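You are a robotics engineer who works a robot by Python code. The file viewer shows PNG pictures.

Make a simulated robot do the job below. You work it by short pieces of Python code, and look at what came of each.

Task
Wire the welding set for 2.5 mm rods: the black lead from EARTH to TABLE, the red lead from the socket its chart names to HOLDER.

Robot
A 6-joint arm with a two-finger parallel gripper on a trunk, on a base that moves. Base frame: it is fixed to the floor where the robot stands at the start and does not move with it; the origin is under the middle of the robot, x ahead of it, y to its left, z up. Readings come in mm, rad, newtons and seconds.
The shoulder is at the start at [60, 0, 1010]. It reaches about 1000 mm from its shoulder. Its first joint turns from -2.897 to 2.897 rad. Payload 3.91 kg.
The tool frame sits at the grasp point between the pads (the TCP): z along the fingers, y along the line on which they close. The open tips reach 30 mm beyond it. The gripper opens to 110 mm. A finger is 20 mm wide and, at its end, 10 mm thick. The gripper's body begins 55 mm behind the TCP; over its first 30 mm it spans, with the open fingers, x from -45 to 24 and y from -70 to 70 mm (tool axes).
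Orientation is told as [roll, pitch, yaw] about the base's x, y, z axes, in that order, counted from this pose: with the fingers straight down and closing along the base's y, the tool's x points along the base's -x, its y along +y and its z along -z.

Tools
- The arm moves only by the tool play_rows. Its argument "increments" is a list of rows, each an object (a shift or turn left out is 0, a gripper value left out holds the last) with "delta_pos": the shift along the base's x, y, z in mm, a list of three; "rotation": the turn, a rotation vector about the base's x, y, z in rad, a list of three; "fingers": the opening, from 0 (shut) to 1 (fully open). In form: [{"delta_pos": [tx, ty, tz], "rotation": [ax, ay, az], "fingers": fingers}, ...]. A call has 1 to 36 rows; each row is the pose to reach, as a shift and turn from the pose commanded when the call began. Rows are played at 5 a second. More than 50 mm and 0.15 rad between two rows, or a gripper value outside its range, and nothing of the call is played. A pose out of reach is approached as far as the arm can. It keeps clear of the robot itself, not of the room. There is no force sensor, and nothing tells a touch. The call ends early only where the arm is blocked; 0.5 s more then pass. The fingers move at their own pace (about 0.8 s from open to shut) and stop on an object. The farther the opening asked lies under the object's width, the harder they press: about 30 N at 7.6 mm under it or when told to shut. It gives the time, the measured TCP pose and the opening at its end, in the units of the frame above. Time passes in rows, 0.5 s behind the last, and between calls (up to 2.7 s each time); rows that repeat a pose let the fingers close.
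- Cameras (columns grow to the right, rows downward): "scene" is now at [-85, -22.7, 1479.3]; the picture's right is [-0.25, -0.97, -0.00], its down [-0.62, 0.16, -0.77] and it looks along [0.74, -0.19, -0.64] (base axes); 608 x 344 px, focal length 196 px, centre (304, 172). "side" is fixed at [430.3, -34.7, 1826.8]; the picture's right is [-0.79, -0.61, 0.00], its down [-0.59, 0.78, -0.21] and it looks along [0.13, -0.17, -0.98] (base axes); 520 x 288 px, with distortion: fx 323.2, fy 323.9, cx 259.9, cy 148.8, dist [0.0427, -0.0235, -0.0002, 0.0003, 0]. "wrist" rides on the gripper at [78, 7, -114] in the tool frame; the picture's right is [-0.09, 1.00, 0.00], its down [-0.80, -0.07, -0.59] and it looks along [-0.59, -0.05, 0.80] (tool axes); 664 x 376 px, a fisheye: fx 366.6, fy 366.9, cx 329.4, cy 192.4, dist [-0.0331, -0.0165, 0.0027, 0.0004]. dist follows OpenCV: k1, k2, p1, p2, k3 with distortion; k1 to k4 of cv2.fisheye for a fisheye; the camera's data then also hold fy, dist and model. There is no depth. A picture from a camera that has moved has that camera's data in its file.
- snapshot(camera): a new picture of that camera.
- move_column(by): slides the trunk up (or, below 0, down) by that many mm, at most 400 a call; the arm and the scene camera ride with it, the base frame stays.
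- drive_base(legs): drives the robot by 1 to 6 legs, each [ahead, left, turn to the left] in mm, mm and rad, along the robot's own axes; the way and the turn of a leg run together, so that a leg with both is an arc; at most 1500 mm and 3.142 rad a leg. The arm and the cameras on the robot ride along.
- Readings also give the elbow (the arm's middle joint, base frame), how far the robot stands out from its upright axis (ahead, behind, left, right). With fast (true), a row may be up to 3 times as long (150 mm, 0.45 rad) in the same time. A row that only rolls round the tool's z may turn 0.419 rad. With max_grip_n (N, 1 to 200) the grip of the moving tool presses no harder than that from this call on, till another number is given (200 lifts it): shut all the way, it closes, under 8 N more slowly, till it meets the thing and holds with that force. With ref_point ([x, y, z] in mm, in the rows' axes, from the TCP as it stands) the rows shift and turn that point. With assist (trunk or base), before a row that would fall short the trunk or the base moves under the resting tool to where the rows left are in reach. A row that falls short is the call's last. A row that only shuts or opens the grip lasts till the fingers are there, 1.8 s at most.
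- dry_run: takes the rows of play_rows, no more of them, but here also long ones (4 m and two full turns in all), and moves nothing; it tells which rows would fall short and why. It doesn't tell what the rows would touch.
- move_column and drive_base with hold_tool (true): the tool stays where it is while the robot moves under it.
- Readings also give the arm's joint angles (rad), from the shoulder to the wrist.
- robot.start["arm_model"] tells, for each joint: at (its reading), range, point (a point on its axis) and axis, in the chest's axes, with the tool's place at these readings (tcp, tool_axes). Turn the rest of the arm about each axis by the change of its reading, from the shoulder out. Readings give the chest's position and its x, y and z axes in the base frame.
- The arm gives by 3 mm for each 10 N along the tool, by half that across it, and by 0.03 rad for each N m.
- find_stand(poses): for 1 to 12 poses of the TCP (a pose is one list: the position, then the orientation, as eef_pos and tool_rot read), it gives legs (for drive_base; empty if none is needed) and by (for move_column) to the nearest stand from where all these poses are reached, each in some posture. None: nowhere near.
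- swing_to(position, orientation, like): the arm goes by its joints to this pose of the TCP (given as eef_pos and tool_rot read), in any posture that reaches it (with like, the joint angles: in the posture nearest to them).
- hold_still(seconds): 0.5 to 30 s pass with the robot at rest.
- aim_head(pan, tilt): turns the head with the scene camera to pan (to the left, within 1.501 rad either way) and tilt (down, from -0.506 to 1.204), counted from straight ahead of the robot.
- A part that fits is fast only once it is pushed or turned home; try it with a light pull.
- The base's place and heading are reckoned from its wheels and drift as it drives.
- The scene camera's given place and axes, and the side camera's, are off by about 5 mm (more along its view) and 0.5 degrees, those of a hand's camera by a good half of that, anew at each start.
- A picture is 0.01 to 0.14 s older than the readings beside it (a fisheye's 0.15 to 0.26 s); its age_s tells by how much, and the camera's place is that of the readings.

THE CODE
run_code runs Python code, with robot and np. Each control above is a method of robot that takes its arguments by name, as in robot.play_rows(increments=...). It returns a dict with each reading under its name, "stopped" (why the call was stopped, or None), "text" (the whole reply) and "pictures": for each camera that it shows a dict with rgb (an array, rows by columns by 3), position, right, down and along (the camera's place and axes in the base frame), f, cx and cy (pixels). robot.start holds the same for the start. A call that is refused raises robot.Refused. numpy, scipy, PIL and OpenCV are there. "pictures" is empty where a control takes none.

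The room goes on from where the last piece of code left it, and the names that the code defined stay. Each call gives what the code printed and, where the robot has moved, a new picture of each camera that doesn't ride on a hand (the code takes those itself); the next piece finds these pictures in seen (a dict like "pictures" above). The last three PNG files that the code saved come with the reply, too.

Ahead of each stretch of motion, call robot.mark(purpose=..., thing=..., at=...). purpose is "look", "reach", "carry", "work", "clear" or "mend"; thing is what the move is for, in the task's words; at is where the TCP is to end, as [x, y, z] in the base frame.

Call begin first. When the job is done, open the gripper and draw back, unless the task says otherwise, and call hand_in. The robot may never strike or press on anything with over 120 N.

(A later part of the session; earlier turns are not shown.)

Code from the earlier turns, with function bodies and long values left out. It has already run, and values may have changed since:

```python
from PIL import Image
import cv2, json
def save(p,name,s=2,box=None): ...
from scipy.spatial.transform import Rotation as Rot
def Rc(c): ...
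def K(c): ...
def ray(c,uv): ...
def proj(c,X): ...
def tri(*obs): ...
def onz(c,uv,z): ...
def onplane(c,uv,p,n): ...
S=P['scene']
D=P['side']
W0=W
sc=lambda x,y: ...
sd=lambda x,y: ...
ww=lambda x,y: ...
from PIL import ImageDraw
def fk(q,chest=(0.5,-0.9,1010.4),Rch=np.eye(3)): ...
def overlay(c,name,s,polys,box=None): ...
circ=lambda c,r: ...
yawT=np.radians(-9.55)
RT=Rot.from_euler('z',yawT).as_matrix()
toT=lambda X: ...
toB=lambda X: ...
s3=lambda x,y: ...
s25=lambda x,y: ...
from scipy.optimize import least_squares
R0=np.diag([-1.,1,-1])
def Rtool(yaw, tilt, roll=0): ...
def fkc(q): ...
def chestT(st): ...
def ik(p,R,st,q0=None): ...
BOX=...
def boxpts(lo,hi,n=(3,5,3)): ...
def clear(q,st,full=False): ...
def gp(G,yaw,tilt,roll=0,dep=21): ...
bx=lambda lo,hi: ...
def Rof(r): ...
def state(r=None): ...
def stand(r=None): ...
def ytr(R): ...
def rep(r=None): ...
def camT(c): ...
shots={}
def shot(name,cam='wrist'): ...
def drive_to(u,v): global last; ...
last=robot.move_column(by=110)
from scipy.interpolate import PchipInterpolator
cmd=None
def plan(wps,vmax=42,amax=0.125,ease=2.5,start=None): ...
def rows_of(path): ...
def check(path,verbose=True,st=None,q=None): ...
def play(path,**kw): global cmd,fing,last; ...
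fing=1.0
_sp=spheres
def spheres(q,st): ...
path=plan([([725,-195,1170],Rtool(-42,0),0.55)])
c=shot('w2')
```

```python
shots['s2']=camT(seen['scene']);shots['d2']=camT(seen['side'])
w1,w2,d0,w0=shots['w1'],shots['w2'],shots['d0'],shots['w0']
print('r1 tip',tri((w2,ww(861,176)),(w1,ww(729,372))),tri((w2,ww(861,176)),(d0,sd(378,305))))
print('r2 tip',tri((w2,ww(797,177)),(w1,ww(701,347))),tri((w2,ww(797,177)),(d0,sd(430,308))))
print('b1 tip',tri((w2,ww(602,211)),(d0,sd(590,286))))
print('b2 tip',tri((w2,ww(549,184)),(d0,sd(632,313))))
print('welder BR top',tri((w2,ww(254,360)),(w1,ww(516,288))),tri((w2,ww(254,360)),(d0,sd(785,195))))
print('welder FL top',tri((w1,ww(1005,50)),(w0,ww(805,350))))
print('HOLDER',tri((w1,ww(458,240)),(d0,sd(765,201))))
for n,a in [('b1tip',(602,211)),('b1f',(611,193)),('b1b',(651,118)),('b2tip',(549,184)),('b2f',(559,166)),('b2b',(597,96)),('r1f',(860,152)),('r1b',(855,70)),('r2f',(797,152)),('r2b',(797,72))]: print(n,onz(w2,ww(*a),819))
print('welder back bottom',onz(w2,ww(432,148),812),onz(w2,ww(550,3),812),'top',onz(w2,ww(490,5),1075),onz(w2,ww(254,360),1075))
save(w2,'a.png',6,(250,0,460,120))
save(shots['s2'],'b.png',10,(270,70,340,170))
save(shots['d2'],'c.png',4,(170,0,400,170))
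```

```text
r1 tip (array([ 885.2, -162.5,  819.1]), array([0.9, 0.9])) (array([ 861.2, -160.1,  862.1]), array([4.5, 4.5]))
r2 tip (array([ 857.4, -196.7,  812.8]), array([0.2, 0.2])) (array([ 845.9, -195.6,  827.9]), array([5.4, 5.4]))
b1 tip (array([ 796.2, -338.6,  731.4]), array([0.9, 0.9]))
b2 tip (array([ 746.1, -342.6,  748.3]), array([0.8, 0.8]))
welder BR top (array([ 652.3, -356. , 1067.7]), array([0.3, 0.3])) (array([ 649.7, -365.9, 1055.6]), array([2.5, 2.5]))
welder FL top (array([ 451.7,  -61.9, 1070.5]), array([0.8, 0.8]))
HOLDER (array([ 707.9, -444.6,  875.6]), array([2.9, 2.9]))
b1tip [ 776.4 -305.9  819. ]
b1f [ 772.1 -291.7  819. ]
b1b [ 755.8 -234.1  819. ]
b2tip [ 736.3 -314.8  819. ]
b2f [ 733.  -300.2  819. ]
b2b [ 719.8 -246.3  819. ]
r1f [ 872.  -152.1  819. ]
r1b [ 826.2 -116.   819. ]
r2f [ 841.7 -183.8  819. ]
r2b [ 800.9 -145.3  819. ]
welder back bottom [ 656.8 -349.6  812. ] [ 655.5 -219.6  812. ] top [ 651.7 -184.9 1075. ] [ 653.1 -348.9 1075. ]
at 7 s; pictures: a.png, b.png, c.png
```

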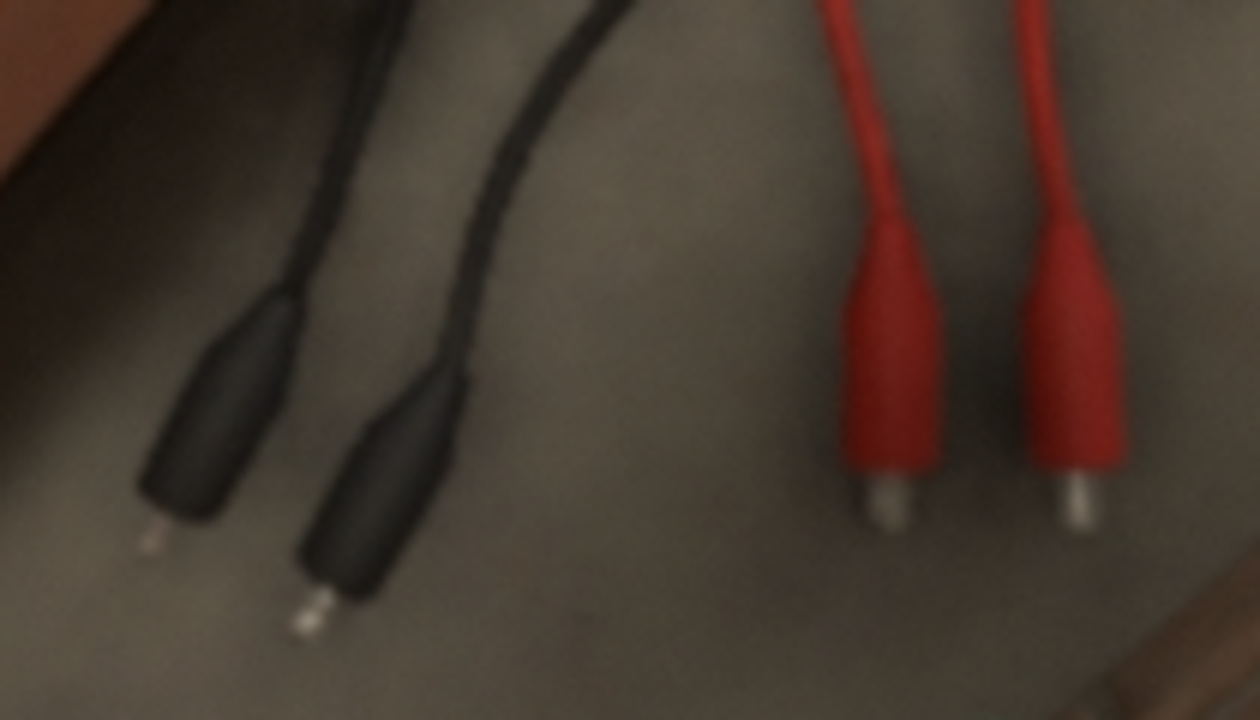

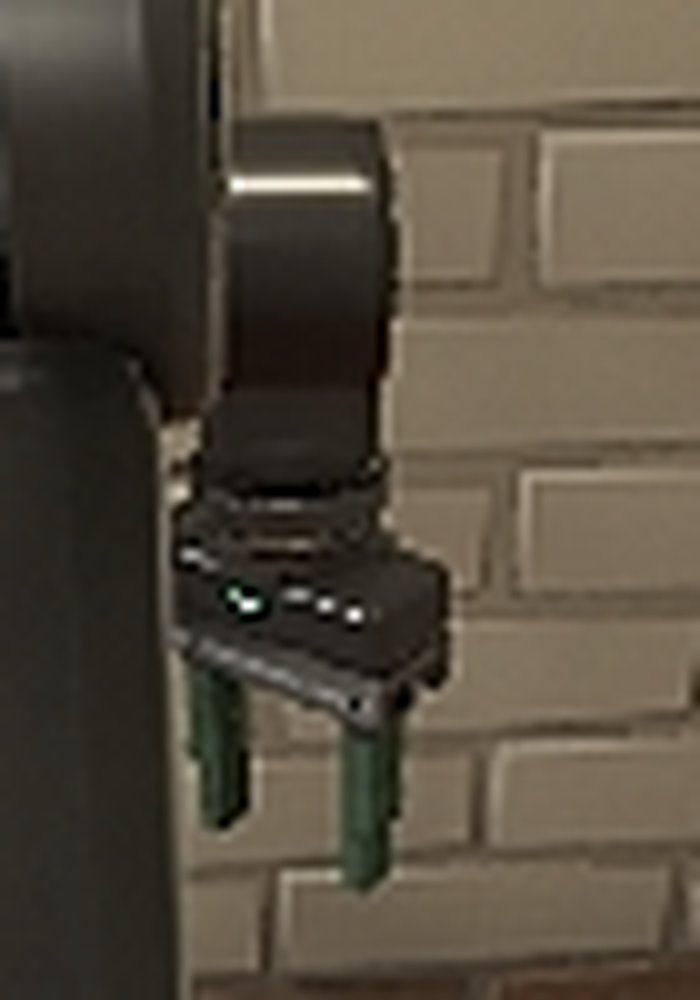

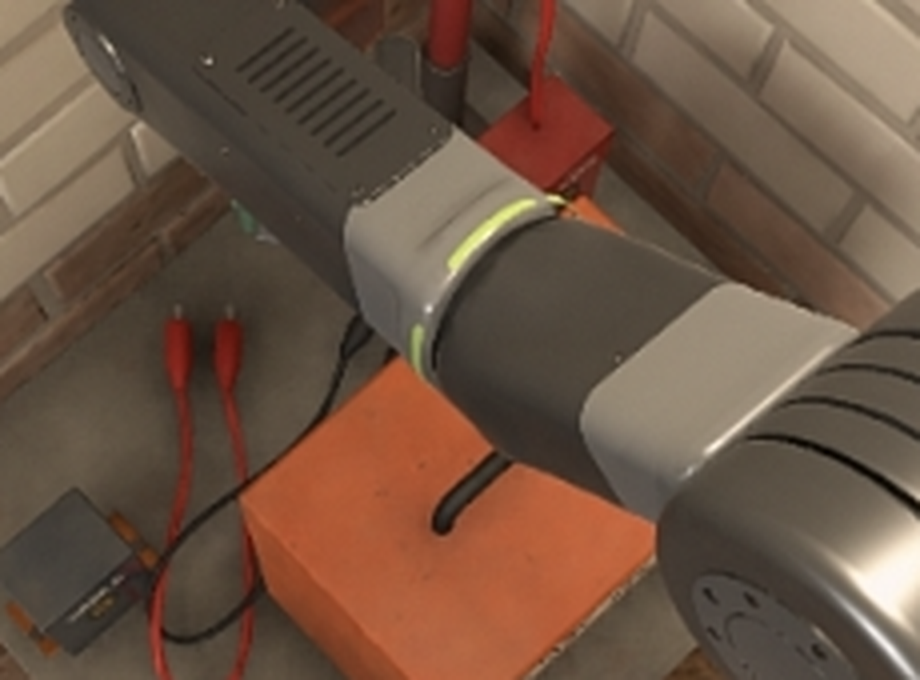

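```python
BOX['welder']=([451,-356,808],[654,-61,1073])
path=plan([([742,-250,1080],Rtool(-68,2,2),0.4),([742,-272,960],Rtool(-76,3,3),0.33)])
print(check(path))
for t,r in [(3,3),(0,3),(5,4),(0,0)]:
    p,R=gp([728,-281,819],-76,t,r,24);q,e=ik(p,R,stand(),last['joint angles']);print(t,r,np.degrees(q),clear(q,stand(),True)[:4])
```

```text
0 [ 725.9 -197.5 1167.9] [-43.2   0.1   0.1] 60 [12. 30.  0. 76. -0. 74. 41.] 0 (126.0, 'body', 'bwall')
1 [ 728.8 -205.1 1160.8] [-47.    0.3   0.4] 58 [12. 31.  0. 76. -0. 74. 44.] 0 (122.0, 'body', 'bwall')
2 [ 733.6 -217.7 1145.8] [-53.2   0.7   0.9] 54 [13. 33.  0. 76. -1. 72. 49.] 0 (117.0, 'body', 'bwall')
3 [ 738.1 -230.7 1125.4] [-59.4   1.2   1.3] 50 [15. 35.  0. 76. -2. 70. 55.] 0 (110.0, 'body', 'welder')
4 [ 741.5 -244.3 1096.2] [-65.6   1.8   1.8] 46 [16. 37.  0. 77. -3. 66. 60.] 0 (83.0, 'body', 'welder')
5 [ 742.  -255.4 1061.3] [-70.1   2.2   2.2] 42 [17. 41.  0. 78. -3. 62. 64.] 0 (51.0, 'body', 'welder')
6 [ 742.  -263.2 1025.4] [-73.2   2.6   2.5] 40 [17. 44.  0. 79. -4. 58. 67.] 0 (28.0, 'body', 'welder')
7 [ 742.  -268.9  989.2] [-75.2   2.9   2.8] 38 [18. 47.  0. 80. -5. 54. 69.] 0 (26.0, 'body', 'welder')
8 [ 742.  -271.3  967.3] [-75.9   3.    3. ] 37 [18. 49.  0. 81. -5. 52. 70.] 0 (27.0, 'body', 'welder')
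9 [ 742. -272.  960.] [-76.   3.   3.] 36 [18. 50.  0. 81. -5. 51. 70.] 0 (27.0, 'body', 'welder')
(26.0, 'body', 'welder')
3 3 [19.2 62.2  0.  82.4 -6.5 37.2 71.4] [(14.0, 'body', 'welder'), (15.0, 'fore2', 'welder'), (35.0, 'wrist', 'welder'), (40.0, 'cam', 'welder')]
0 3 [20.3 62.4  0.  80.4 -1.9 39.8 66.6] [(15.0, 'body', 'welder'), (21.0, 'fore2', 'welder'), (37.0, 'wrist', 'welder'), (42.0, 'cam', 'welder')]
5 4 [ 18.3  62.3   0.   83.1 -10.3  36.8  75.3] [(12.0, 'fore2', 'welder'), (15.0, 'body', 'welder'), (37.0, 'wrist', 'welder'), (41.0, 'cam', 'welder')]
0 0 [20.9 61.7  0.  82.1  0.  36.2 64.5] [(9.0, 'body', 'welder'), (16.0, 'fore2', 'welder'), (30.0, 'wrist', 'welder'), (34.0, 'cam', 'welder')]
at 7 s; pictures: none, as the robot has not moved
```

```python
path=plan([([742,-252,1080],Rtool(-68,0,2),0.4),([738,-274,960],Rtool(-76,0,3),0.33)])
print(check(path,False))
play(path)
c=shot('w3');save(c,'a.png',2);save(c,'b.png',6,(230,10,430,170))
```

```text
(24.0, 'body', 'welder')
t 9.9 stop None tcpT [ 736.9 -271.3  959.8] yaw/tilt/roll [-76.2  -0.1   3. ] w 36.6 q [19.2 50.   0.  80.  -1.5 52.7 67.2] stand [ 165.5 -122.6    9.4 1120.2]
at 10 s; pictures: scene, side, a.png, b.png
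```

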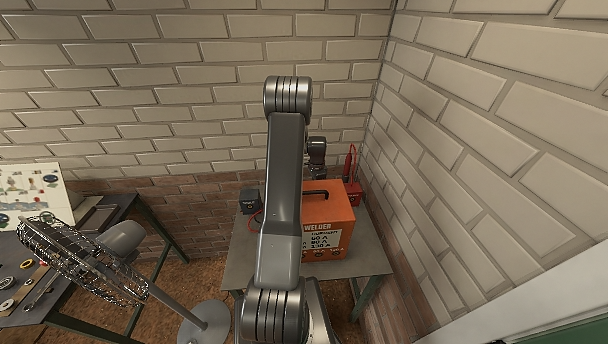

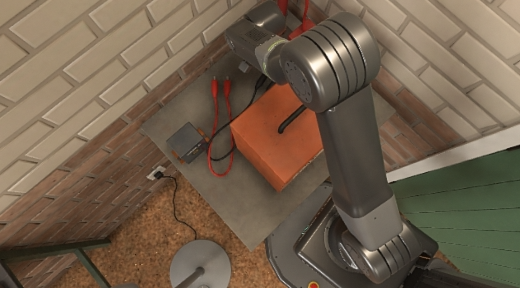

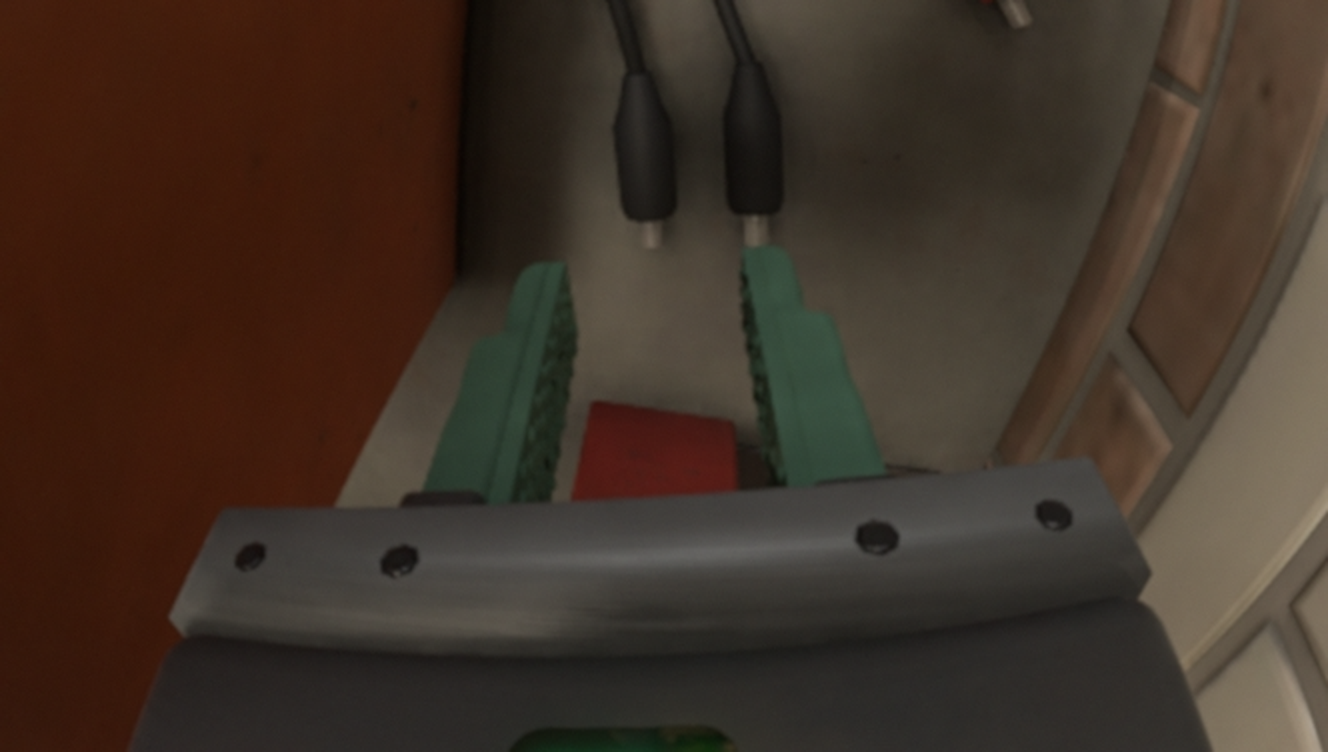

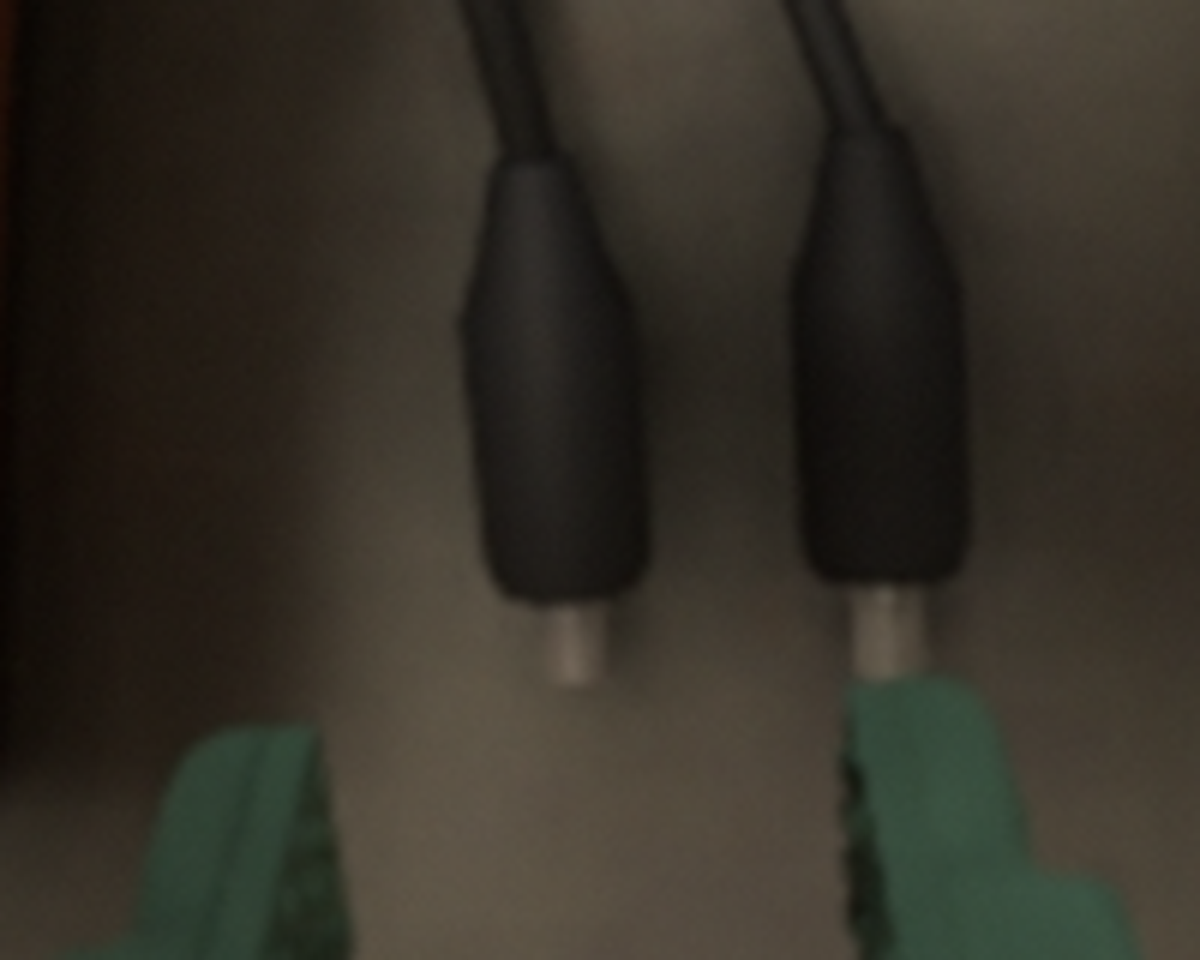

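```python
from scipy.ndimage import map_coordinates, gaussian_filter
from scipy.spatial import ConvexHull
np.set_printoptions(precision=2,suppress=True,linewidth=170)
for k in ('w0','w1','w2','w3'):
    c=shots[k];p,R=c['tool'];print(k,R.T@(c['position']-p),np.round((Rc(c)@R).ravel()*100,2))
pts,axs,t,Rt=fkc(np.array(last['joint angles']));cc,Rh=chestT(stand());print('fk',Rh@t+cc)
def undist(c,uv):
    return cv2.fisheye.undistortPoints(np.array(uv,float).reshape(-1,1,2),K(c),np.array(c['dist'],float)).reshape(-1,2)
def distort(c,xy):
    return cv2.fisheye.distortPoints(np.array(xy,float).reshape(-1,1,2),K(c),np.array(c['dist'],float)).reshape(-1,2)
TH=np.linspace(0,2*np.pi,48,endpoint=False)
def rings(F,a,prof):
    a=a/np.linalg.norm(a);e1=np.cross(a,[0.01,0.02,1.]);e1/=np.linalg.norm(e1);e2=np.cross(a,e1)
    return np.concatenate([F+s*a+r*(np.outer(np.cos(TH),e1)+np.outer(np.sin(TH),e2)) for s,r in prof])
SH=dict(R=10.8,L=38.,Lt=22.,rt=5.,ch=1.5,rp=4.5,lp=14.)
def profs(sh): return [(0,sh['R']-sh['ch']),(-sh['ch'],sh['R']),(-sh['L'],sh['R']),(-sh['L']-sh['Lt'],sh['rt'])],[(0,sh['rp']),(sh['lp']-.7,sh['rp']),(sh['lp'],sh['rp']-.7)]
def npj(c,X):
    Y=(X-c['position'])@Rc(c).T;return Y[:,:2]/Y[:,2:]
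def hull(c,X):
    h=ConvexHull(npj(c,X));return h
def sdist(h,xy): return (xy@h.equations[:,:2].T+h.equations[:,2]).max(1)
def hsamp(c,h,step=1.5):
    V=h.points[h.vertices];V=np.r_[V,V[:1]];L=np.r_[0,np.cumsum(np.linalg.norm(np.diff(V,axis=0),axis=1))]
    s=np.arange(0,L[-1],step/c['f']);xy=np.c_[np.interp(s,L,V[:,0]),np.interp(s,L,V[:,1])]
    n=h.equations[(xy@h.equations[:,:2].T+h.equations[:,2]).argmax(1),:2]
    uv=distort(c,xy);nn=distort(c,xy+n*1e-3)-uv;return xy,uv,nn/np.linalg.norm(nn,axis=1,keepdims=True)
def feat(c,kind):
    im=c['rgb'].astype(float)
    if kind=='black': f=-im.mean(2)
    elif kind=='red': f=im[...,0]-im[...,1]*1.15
    elif kind=='redl': f=-im[...,1]
    elif kind=='bright': f=im.mean(2)
    return gaussian_filter(f,.6)
def greenmask(c):
    im=gaussian_filter(c['rgb'].astype(float),(1,1,0));return cv2.dilate(((im[...,1]-im[...,0])>5).astype(np.uint8),np.ones((5,5)))>0
def edges(c,f,uv,n,rng=3,thr=1.5,mask=None):
    t=np.arange(-rng,rng+.01,.125);P=uv[:,None]+n[:,None]*t[None,:,None]
    g=lambda Q:map_coordinates(f,[Q[...,1],Q[...,0]],order=3,mode='nearest')
    G=g(P-n[:,None]*.75)-g(P+n[:,None]*.75);i=G.argmax(1);ok=(i>0)&(i<len(t)-1)&(G.max(1)>thr)
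    E=P[np.arange(len(P)),i];ok&=(E[:,1]>2)&(E[:,1]<373)&(E[:,0]>2)&(E[:,0]<661)
    if mask is not None: ok&=~mask[np.clip(E[:,1].round().astype(int),0,375),np.clip(E[:,0].round().astype(int),0,663)]
    return E[ok],ok
def axis_of(yaw,pit): y,p=np.radians([yaw,pit]);return np.array([np.cos(y)*np.cos(p),np.sin(y)*np.cos(p),np.sin(p)])
def plug_edges(c,F,a,sh,kind,rng,side_only=False):
    pb,pp=profs(sh);hb=hull(c,rings(F,a,pb));xy,uv,n=hsamp(c,hb)
    hp=hull(c,rings(F,a,pp));hc=hull(c,rings(F,a,[(-sh['L']-sh['Lt'],5.5),(-sh['L']-sh['Lt']-10,8)]))
    k=sdist(hc,xy)>1/c['f']
    k&=~((uv[:,1]>252-(uv[:,0]-110)*.055))
    return edges(c,feat(c,kind),uv[k],n[k],rng,mask=greenmask(c))[0]
def draw_plug(c,F,a,sh,name,box,s=6,E=None,extra=[],gain=1.6):
    im=Image.fromarray(np.clip(c['rgb']*gain,0,255).astype(np.uint8)).crop(box);im=im.resize((int(im.width*s),int(im.height*s)),Image.BICUBIC);d=ImageDraw.Draw(im)
    T=lambda uv:(uv+.5-box[:2])*s
    if F is not None:
      for pr in profs(sh):
        uv=T(hsamp(c,hull(c,rings(F,a,pr)),1)[1])
        for x in uv:d.point([tuple(x),(x[0]+1,x[1])],fill=(0,255,255))
    if E is not None:
        for x in T(E):d.ellipse([x[0]-1,x[1]-1,x[0]+1,x[1]+1],fill=(255,255,0))
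    for pl in extra:
        uv=T(proj(c,pl));d.line([tuple(x) for x in uv],fill=(255,0,255))
    im.save(name)
def fit_plugs(items,sh,free=(),z=None,its=(4,2.5,1.5),pitch=False):
    # items: [(F,yaw,kind,[cams])]; common height
    x=np.r_[[items[0][0][2]],np.concatenate([[F[0],F[1],y,0] for F,y,_,_ in items]),[sh[k] for k in free]]
    def un(x):
        s=dict(sh);s.update(zip(free,x[1+4*len(items):]))
        return [(np.array([x[1+4*i],x[2+4*i],x[0] if z is None else z]),axis_of(x[3+4*i],x[4+4*i] if pitch else 0)) for i in range(len(items))],s
    for rng in its:
        Q,s=un(x);Es=[[undist(c,plug_edges(c,F,a,s,it[2],rng)) for c in it[3]] for (F,a),it in zip(Q,items)]
        def res(x):
            Q,s=un(x);return np.concatenate([sdist(hull(c,rings(F,a,profs(s)[0])),E)*c['f'] for (F,a),it,EE in zip(Q,items,Es) for c,E in zip(it[3],EE)])
        r=least_squares(res,x,loss='soft_l1',f_scale=.3,diff_step=None,x_scale=1.);x=r.x
    Q,s=un(x);print('rms',np.sqrt(np.mean(r.fun**2)).round(2),len(r.fun),{k:round(s[k],2) for k in free})
    for F,a in Q:print(F,np.degrees([np.arctan2(a[1],a[0]),np.arcsin(a[2])]))
    return Q,s
w3=shots['w3'];w6=lambda x,y:(230+x/6-.5,10+y/6-.5);w2c=lambda x,y:(250+x/6-.5,y/6-.5)
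print(tri((w3,w6(577,687)),(w2,w2c(148,556))),onz(w3,w6(577,687),819),onz(w3,w6(890,682),819))
Q,s=fit_plugs([(np.array([733,-299,819.]),-76,'black',[w3]),],SH,('R','L','Lt'),z=819)
Q,s=fit_plugs([(np.array([733,-299,819.]),-76,'black',[w2]),],s,(),z=819)
Q,s=fit_plugs([(np.array([733,-299,819.]),-76,'black',[w2,w3]),(np.array([772,-290,819.]),-74,'black',[w2,w3])],s,('R','L','Lt','rt','ch'))
draw_plug(w3,*Q[0],s,'a.png',(280,10,420,150),7,plug_edges(w3,*Q[0],s,'black',2))
draw_plug(w2,*Q[0],s,'b.png',(260,30,350,120),10,plug_edges(w2,*Q[0],s,'black',2))
```

```text
w0 [  78.82    7.74 -113.91] [ -8.62  99.63   0.05 -79.99  -6.89 -59.62 -59.39  -5.18  80.29]
w1 [  78.88    8.12 -114.76] [ -8.93  99.6   -0.19 -80.16  -7.3  -59.34 -59.11  -5.15  80.49]
w2 [  78.24    7.23 -115.27] [ -8.89  99.6   -0.22 -80.    -7.27 -59.55 -59.33  -5.12  80.33]
w3 [  78.41    7.83 -114.52] [ -8.8   99.61   0.07 -79.99  -7.03 -59.59 -59.36  -5.3   80.3 ]
fk [ 737.6  -271.72  961.81]
(array([ 734.1 , -307.16,  840.63]), array([0.09, 0.09])) [ 734.39 -317.92  819.  ] [ 773.76 -309.67  819.  ]
rms 0.55 126 {'R': np.float64(10.68), 'L': np.float64(32.97), 'Lt': np.float64(27.46)}
[ 730.84 -302.76  819.  ] [-78.63   0.  ]
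rms 0.45 73 {}
[ 733.39 -301.34  819.  ] [-76.83   0.  ]
rms 0.51 420 {'R': np.float64(9.9), 'L': np.float64(31.71), 'Lt': np.float64(29.13), 'rt': np.float64(1.65), 'ch': np.float64(1.19)}
[ 731.35 -295.09  836.25] [-76.77   0.  ]
[ 767.27 -285.95  836.25] [-75.78   0.  ]
at 10 s; pictures: a.png, b.png
```

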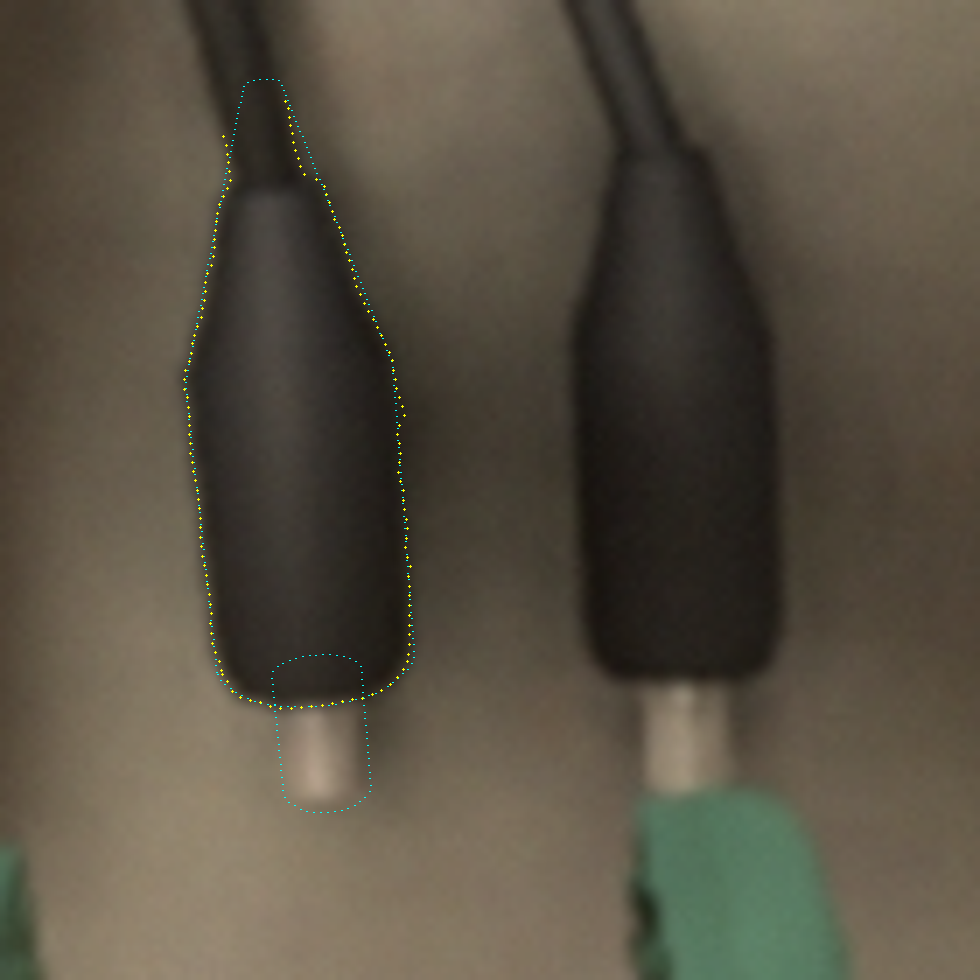

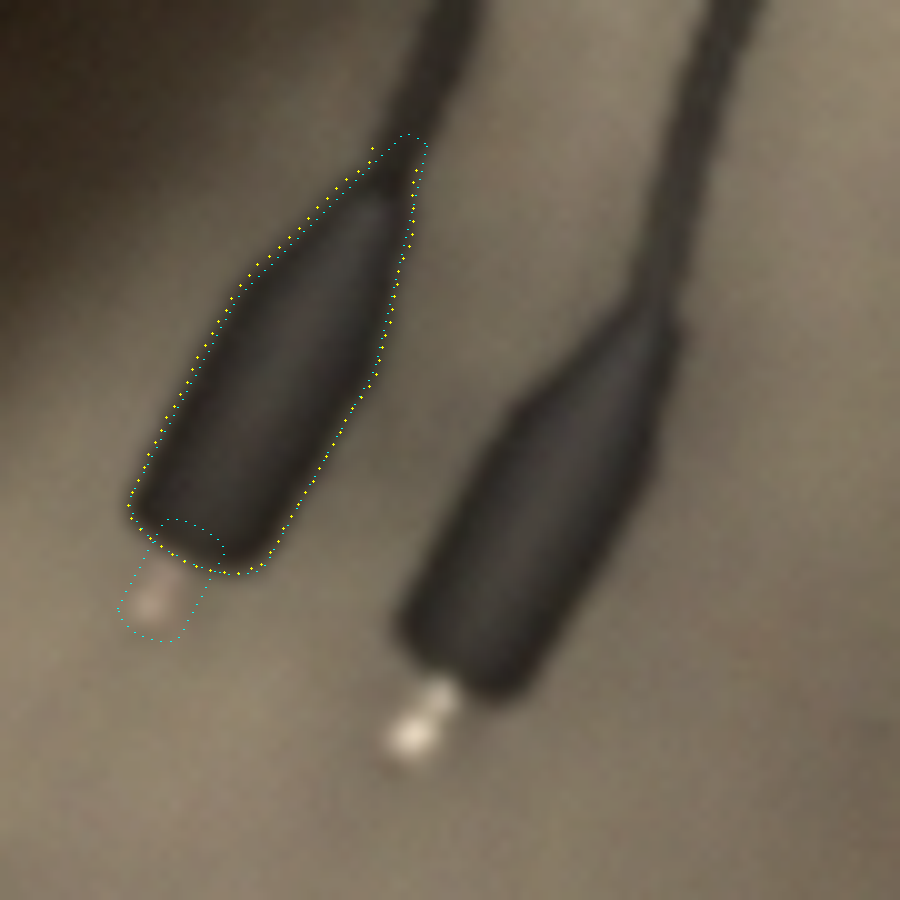

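```python
PL={'bwall':((930,0,0),(0,1,0),(0,0,1),(-540,500),(820,1250)),'rwall':((0,-545,0),(1,0,0),(0,0,1),(150,925),(820,1350)),
    'wtop':((0,0,1072),(1,0,0),(0,1,0),(440,665),(-370,-50)),'table':((0,0,812),(1,0,0),(0,1,0),(370,925),(-540,130)),'wfront':((451,0,0),(0,1,0),(0,0,1),(-370,-50),(810,1080))}
def handmask(c):
    m=cv2.dilate(greenmask(c).astype(np.uint8),np.ones((9,9)))>0
    yy,xx=np.mgrid[:376,:664];return m|((yy>245-(xx-110)*.06)&(xx>65)&(xx<610))
def hidden(C,X):
    h=np.zeros(len(X),bool)
    for b in('welder','Hbox','Tbox','post'):
        lo,hi=np.array(BOX[b],float);lo=lo+4;hi=hi-4;d=X-C
        t1=(lo-C)/d;t2=(hi-C)/d;tn=np.minimum(t1,t2).max(1);tf=np.maximum(t1,t2).min(1);h|=(tn<tf)&(tn<.99)&(tf>0)
    return h
def rect(c,pl,res=1.):
    o,e1,e2,r1,r2=[np.array(x,float) for x in PL[pl]]
    A,B=np.meshgrid(np.arange(*r1,res),np.arange(*r2,res));X=o+A.reshape(-1,1)*e1+B.reshape(-1,1)*e2
    Y=(X-c['position'])@Rc(c).T;uv=proj(c,X)
    ok=(Y[:,2]>0.3*np.linalg.norm(Y,axis=1))&(uv[:,0]>2)&(uv[:,0]<661)&(uv[:,1]>2)&(uv[:,1]<373)&~hidden(c['position'],X)
    ok&=~handmask(c)[np.clip(uv[:,1],0,375).astype(int),np.clip(uv[:,0],0,663).astype(int)]
    uv=uv.reshape(*A.shape,2).astype(np.float32)
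    g=cv2.remap(c['rgb'].astype(np.float32).mean(2),uv[...,0],uv[...,1],cv2.INTER_CUBIC)
    return g,ok.reshape(A.shape),uv
def match(ka,kb,pl,hw=18,sr=12,res=1.,blur=1.5):
    ga,ma,ua=rect(shots[ka],pl,res);gb,mb,ub=rect(shots[kb],pl,res)
    ga=gaussian_filter(ga,blur)-gaussian_filter(ga,12);gb=gaussian_filter(gb,blur)-gaussian_filter(gb,12)
    m=cv2.erode((ma&mb).astype(np.uint8),np.ones((2*hw+9,2*hw+9)),borderValue=0);b=hw+sr+1;m[:b]=0;m[-b:]=0;m[:,:b]=0;m[:,-b:]=0
    if m.sum()==0:return []
    cs=cv2.goodFeaturesToTrack(ga,60,.08,20,mask=m,blockSize=15);out=[]
    if cs is None:return []
    for x,y in cs.reshape(-1,2).astype(int):
        r=cv2.matchTemplate(gb[y-hw-sr:y+hw+sr+1,x-hw-sr:x+hw+sr+1],ga[y-hw:y+hw+1,x-hw:x+hw+1],cv2.TM_CCOEFF_NORMED)
        j,i=np.unravel_index(r.argmax(),r.shape)
        if r.max()<.85 or min(i,j)==0 or max(i,j)==2*sr:continue
        H=np.array([[r[j,i+1]+r[j,i-1]-2*r[j,i],(r[j+1,i+1]+r[j-1,i-1]-r[j+1,i-1]-r[j-1,i+1])/4],[0,r[j+1,i]+r[j-1,i]-2*r[j,i]]]);H[1,0]=H[0,1]
        if np.linalg.eigvalsh(-H).min()<.002:continue
        d=-np.linalg.solve(H,[(r[j,i+1]-r[j,i-1])/2,(r[j+1,i]-r[j-1,i])/2]);xb,yb=x+i-sr+d[0],y+j-sr+d[1]
        out.append((ka,ua[y,x].astype(float),kb,np.array([map_coordinates(ub[...,k],[[yb],[xb]],order=1)[0] for k in(0,1)],float),pl))
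    return out
M=[]
for a,b in [('w0','w1'),('w1','w2'),('w2','w3'),('w1','w3'),('w0','w2')]:
    for pl in PL:
        m=match(a,b,pl);M+=m
        if m:
            T=[tri((shots[x[0]],x[1]),(shots[x[2]],x[3])) for x in m]
            print(a,b,pl,len(m),np.median([t[0] for t in T],0),np.median([t[1][0] for t in T]))
ims=[]
for k in('w1','w2','w3'):
    g,m,_=rect(shots[k],'table');ims.append(np.clip((g-gaussian_filter(g,25))*10+128,0,255)*m)
Image.fromarray(np.hstack(ims).astype(np.uint8)).save('a.png')
```

```text
w0 w1 rwall 11 [ 550.78 -549.76 1064.7 ] 0.11666719966873777
w0 w1 wtop 6 [ 501.42 -155.05 1072.53] 0.36786052274530084
w0 w1 table 1 [ 541.75 -507.25  802.15] 0.367235410760647
w1 w2 bwall 8 [ 946.2  -188.59  852.09] 1.3675687586341048
w1 w2 rwall 5 [ 554.04 -551.45  961.58] 0.3801839362979369
w1 w2 table 1 [ 880.09 -158.    810.12] 2.092899644876355
w2 w3 table 2 [ 722.94 -272.05  831.32] 0.4815092844946671
w1 w3 bwall 1 [ 934.74 -269.78  856.22] 0.6565405783302098
w1 w3 table 1 [ 897.7  -292.24  806.48] 0.6714264183830996
w0 w2 rwall 6 [ 542.35 -551.36  937.84] 0.5614313530293997
at 10 s; pictures: a.png
```

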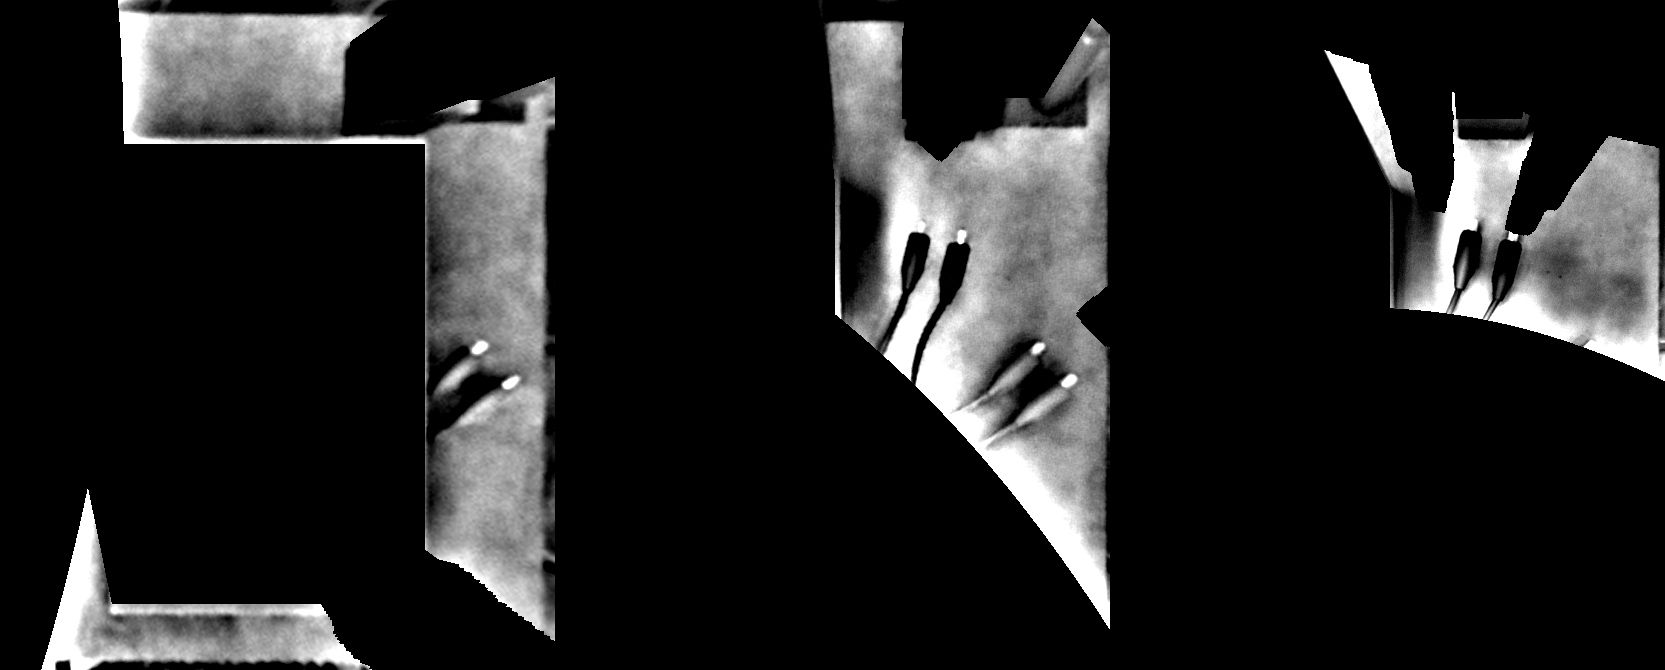

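```python
path=plan([([731.5,-283,886],Rtool(-77,0,3),0.32)],vmax=30,ease=2)
print(check(path,False))
play(path)
c=shot('w4');save(c,'a.png',2);save(c,'b.png',6,(230,10,430,200))
print(toT(last['eef_pos']),c['position']-c['tool'][1]@np.array([78.6,7.7,-114.6]))
```

```text
(17.0, 'body', 'welder')
t 11.5 stop None tcpT [ 729.44 -280.47  885.8 ] yaw/tilt/roll [-76.96  -0.17   2.92] w 35.6 q [20.4  57.18  0.   81.3  -1.49 44.12 66.98] stand [ 165.56 -122.73    9.38 1120.2 ]
[ 729.44 -280.47  885.8 ] [ 728.56 -280.96  886.21]
at 12 s; pictures: scene, side, a.png, b.png
```

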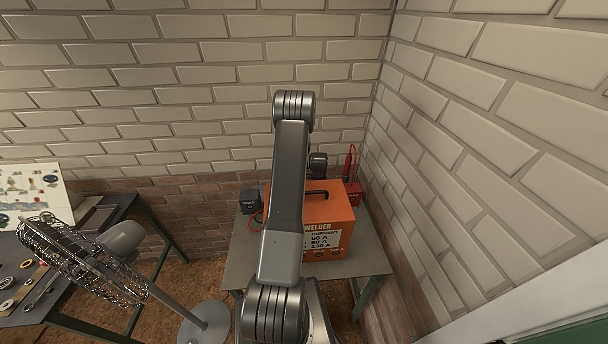

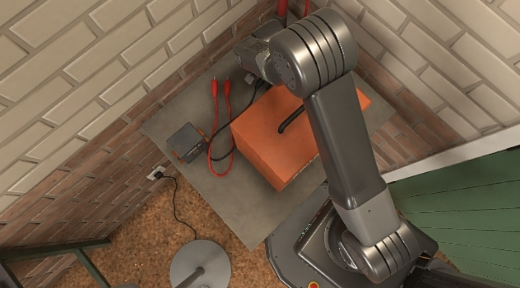

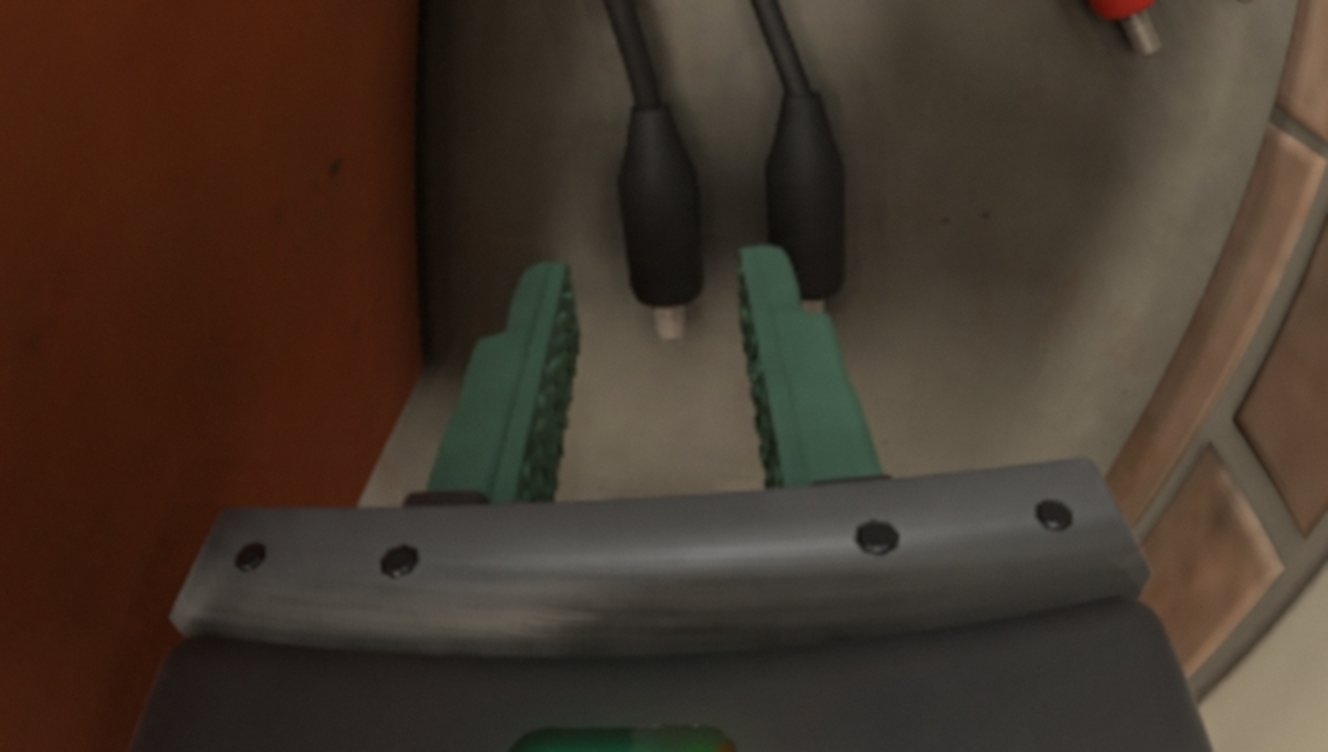

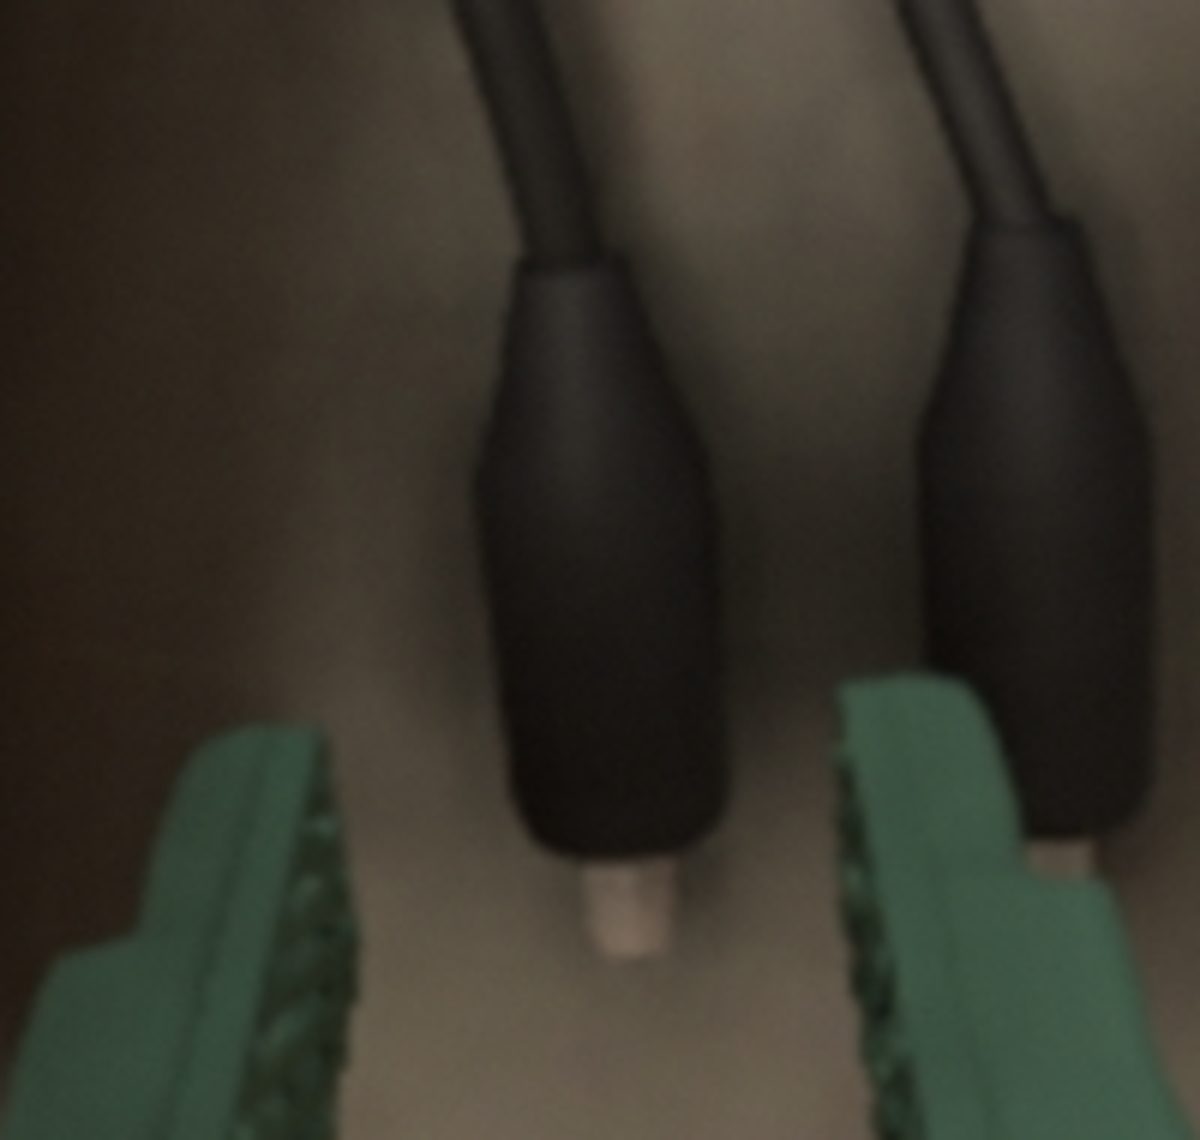

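```python
w4=shots['w4']
PL['bwall']=((940,0,0),(0,1,0),(0,0,1),(-540,500),(800,1250));PL['rwall']=((0,-550,0),(1,0,0),(0,0,1),(150,935),(800,1350))
PL['wback']=((654,0,0),(0,1,0),(0,0,1),(-370,-50),(810,1080))
BOX['welder']=([451,-356,808],[654,-61,1073])
M=[]
for a,b in [('w0','w1'),('w1','w2'),('w2','w3'),('w1','w3'),('w0','w2'),('w3','w4'),('w2','w4'),('w1','w4')]:
    for pl in PL:
        if pl=='table':continue
        m=match(a,b,pl,hw=14,sr=10);M+=m
        if m:
            T=[tri((shots[x[0]],x[1]),(shots[x[2]],x[3])) for x in m]
            print(a,b,pl,len(m),np.median([t[0] for t in T],0),np.median([t[1][0] for t in T]))
def spot(c,uv,r=3,sign=-1):
    g=c['rgb'].astype(float).mean(2);g=sign*(gaussian_filter(g,.9)-gaussian_filter(g,3))
    t=np.arange(-r,r+.01,.1);X,Y=np.meshgrid(uv[0]+t,uv[1]+t);v=map_coordinates(g,[Y,X],order=3);i=v.argmax();return np.array([X.ravel()[i],Y.ravel()[i]])
for a,b in [((870,163),(945,220)),((897,158),(985,215)),((412,104),(335,166))]:
    ua,ub=spot(w3,ww(*a)),spot(w4,ww(*b));print(ua,ub,tri((w3,ua),(w4,ub)))
SH.update(R=10.7,L=34,Lt=21,rt=5,ch=1.5)
Q,s=fit_plugs([(np.array([731,-302,819.]),-78,'black',[w3,w4]),(np.array([770,-293,819.]),-75,'black',[w3,w4])],SH,('R','L','rt','ch'),its=(6,4,2.5,1.5))
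draw_plug(w4,*Q[0],s,'a.png',(280,30,440,190),6,plug_edges(w4,*Q[0],s,'black',2))
def fing_lines(c,w=None):
    p,R=c['tool'];w=c['w'] if w is None else w;out=[]
    for sg in(-1,1):
        for y in (w/2,w/2+10): out.append(np.array([[10,sg*y,-20],[10,sg*y,30],[-10,sg*y,30],[-10,sg*y,-20]])@R.T+p)
    return out
draw_plug(w4,None,None,s,'b.png',(230,100,430,220),6,extra=fing_lines(w4))
```

```text
w0 w1 rwall 12 [ 552.41 -549.33 1088.55] 0.0980952971435394
w0 w1 wtop 11 [ 498.82 -144.93 1073.76] 0.29563402392257915
w1 w2 bwall 15 [ 944.54 -176.14  831.53] 1.5361966233709807
w1 w2 rwall 7 [ 554.02 -551.03  964.96] 0.27713572656676244
w2 w3 bwall 3 [ 943.31 -296.74  854.95] 1.2198655191666798
w1 w3 bwall 6 [ 933.23 -277.72  866.15] 0.7062275908231792
w0 w2 rwall 7 [ 553.02 -551.3   963.05] 0.48661084528464743
w3 w4 wback 1 [ 651.77 -259.43  857.31] 0.4367440231292068
w2 w4 bwall 1 [ 939.02 -324.65  893.33] 1.9376458267417322
[431.8  80.2] [472.2 109.9] (array([ 808.64, -269.91,  808.01]), array([0.37, 0.37]))
[448.3  78.1] [492.3 107.2] (array([ 821.53, -265.51,  806.57]), array([0.48, 0.48]))
[206.2  51.8] [167.2  83.2] (array([ 653.  , -258.23,  861.4 ]), array([0.58, 0.58]))
rms 0.45 556 {'R': np.float64(10.67), 'L': np.float64(33.6), 'rt': np.float64(4.55), 'ch': np.float64(0.35)}
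[ 731.21 -303.44  816.83] [-76.97   0.  ]
[ 769.96 -293.47  816.83] [-75.71   0.  ]
at 12 s; pictures: a.png, b.png
```

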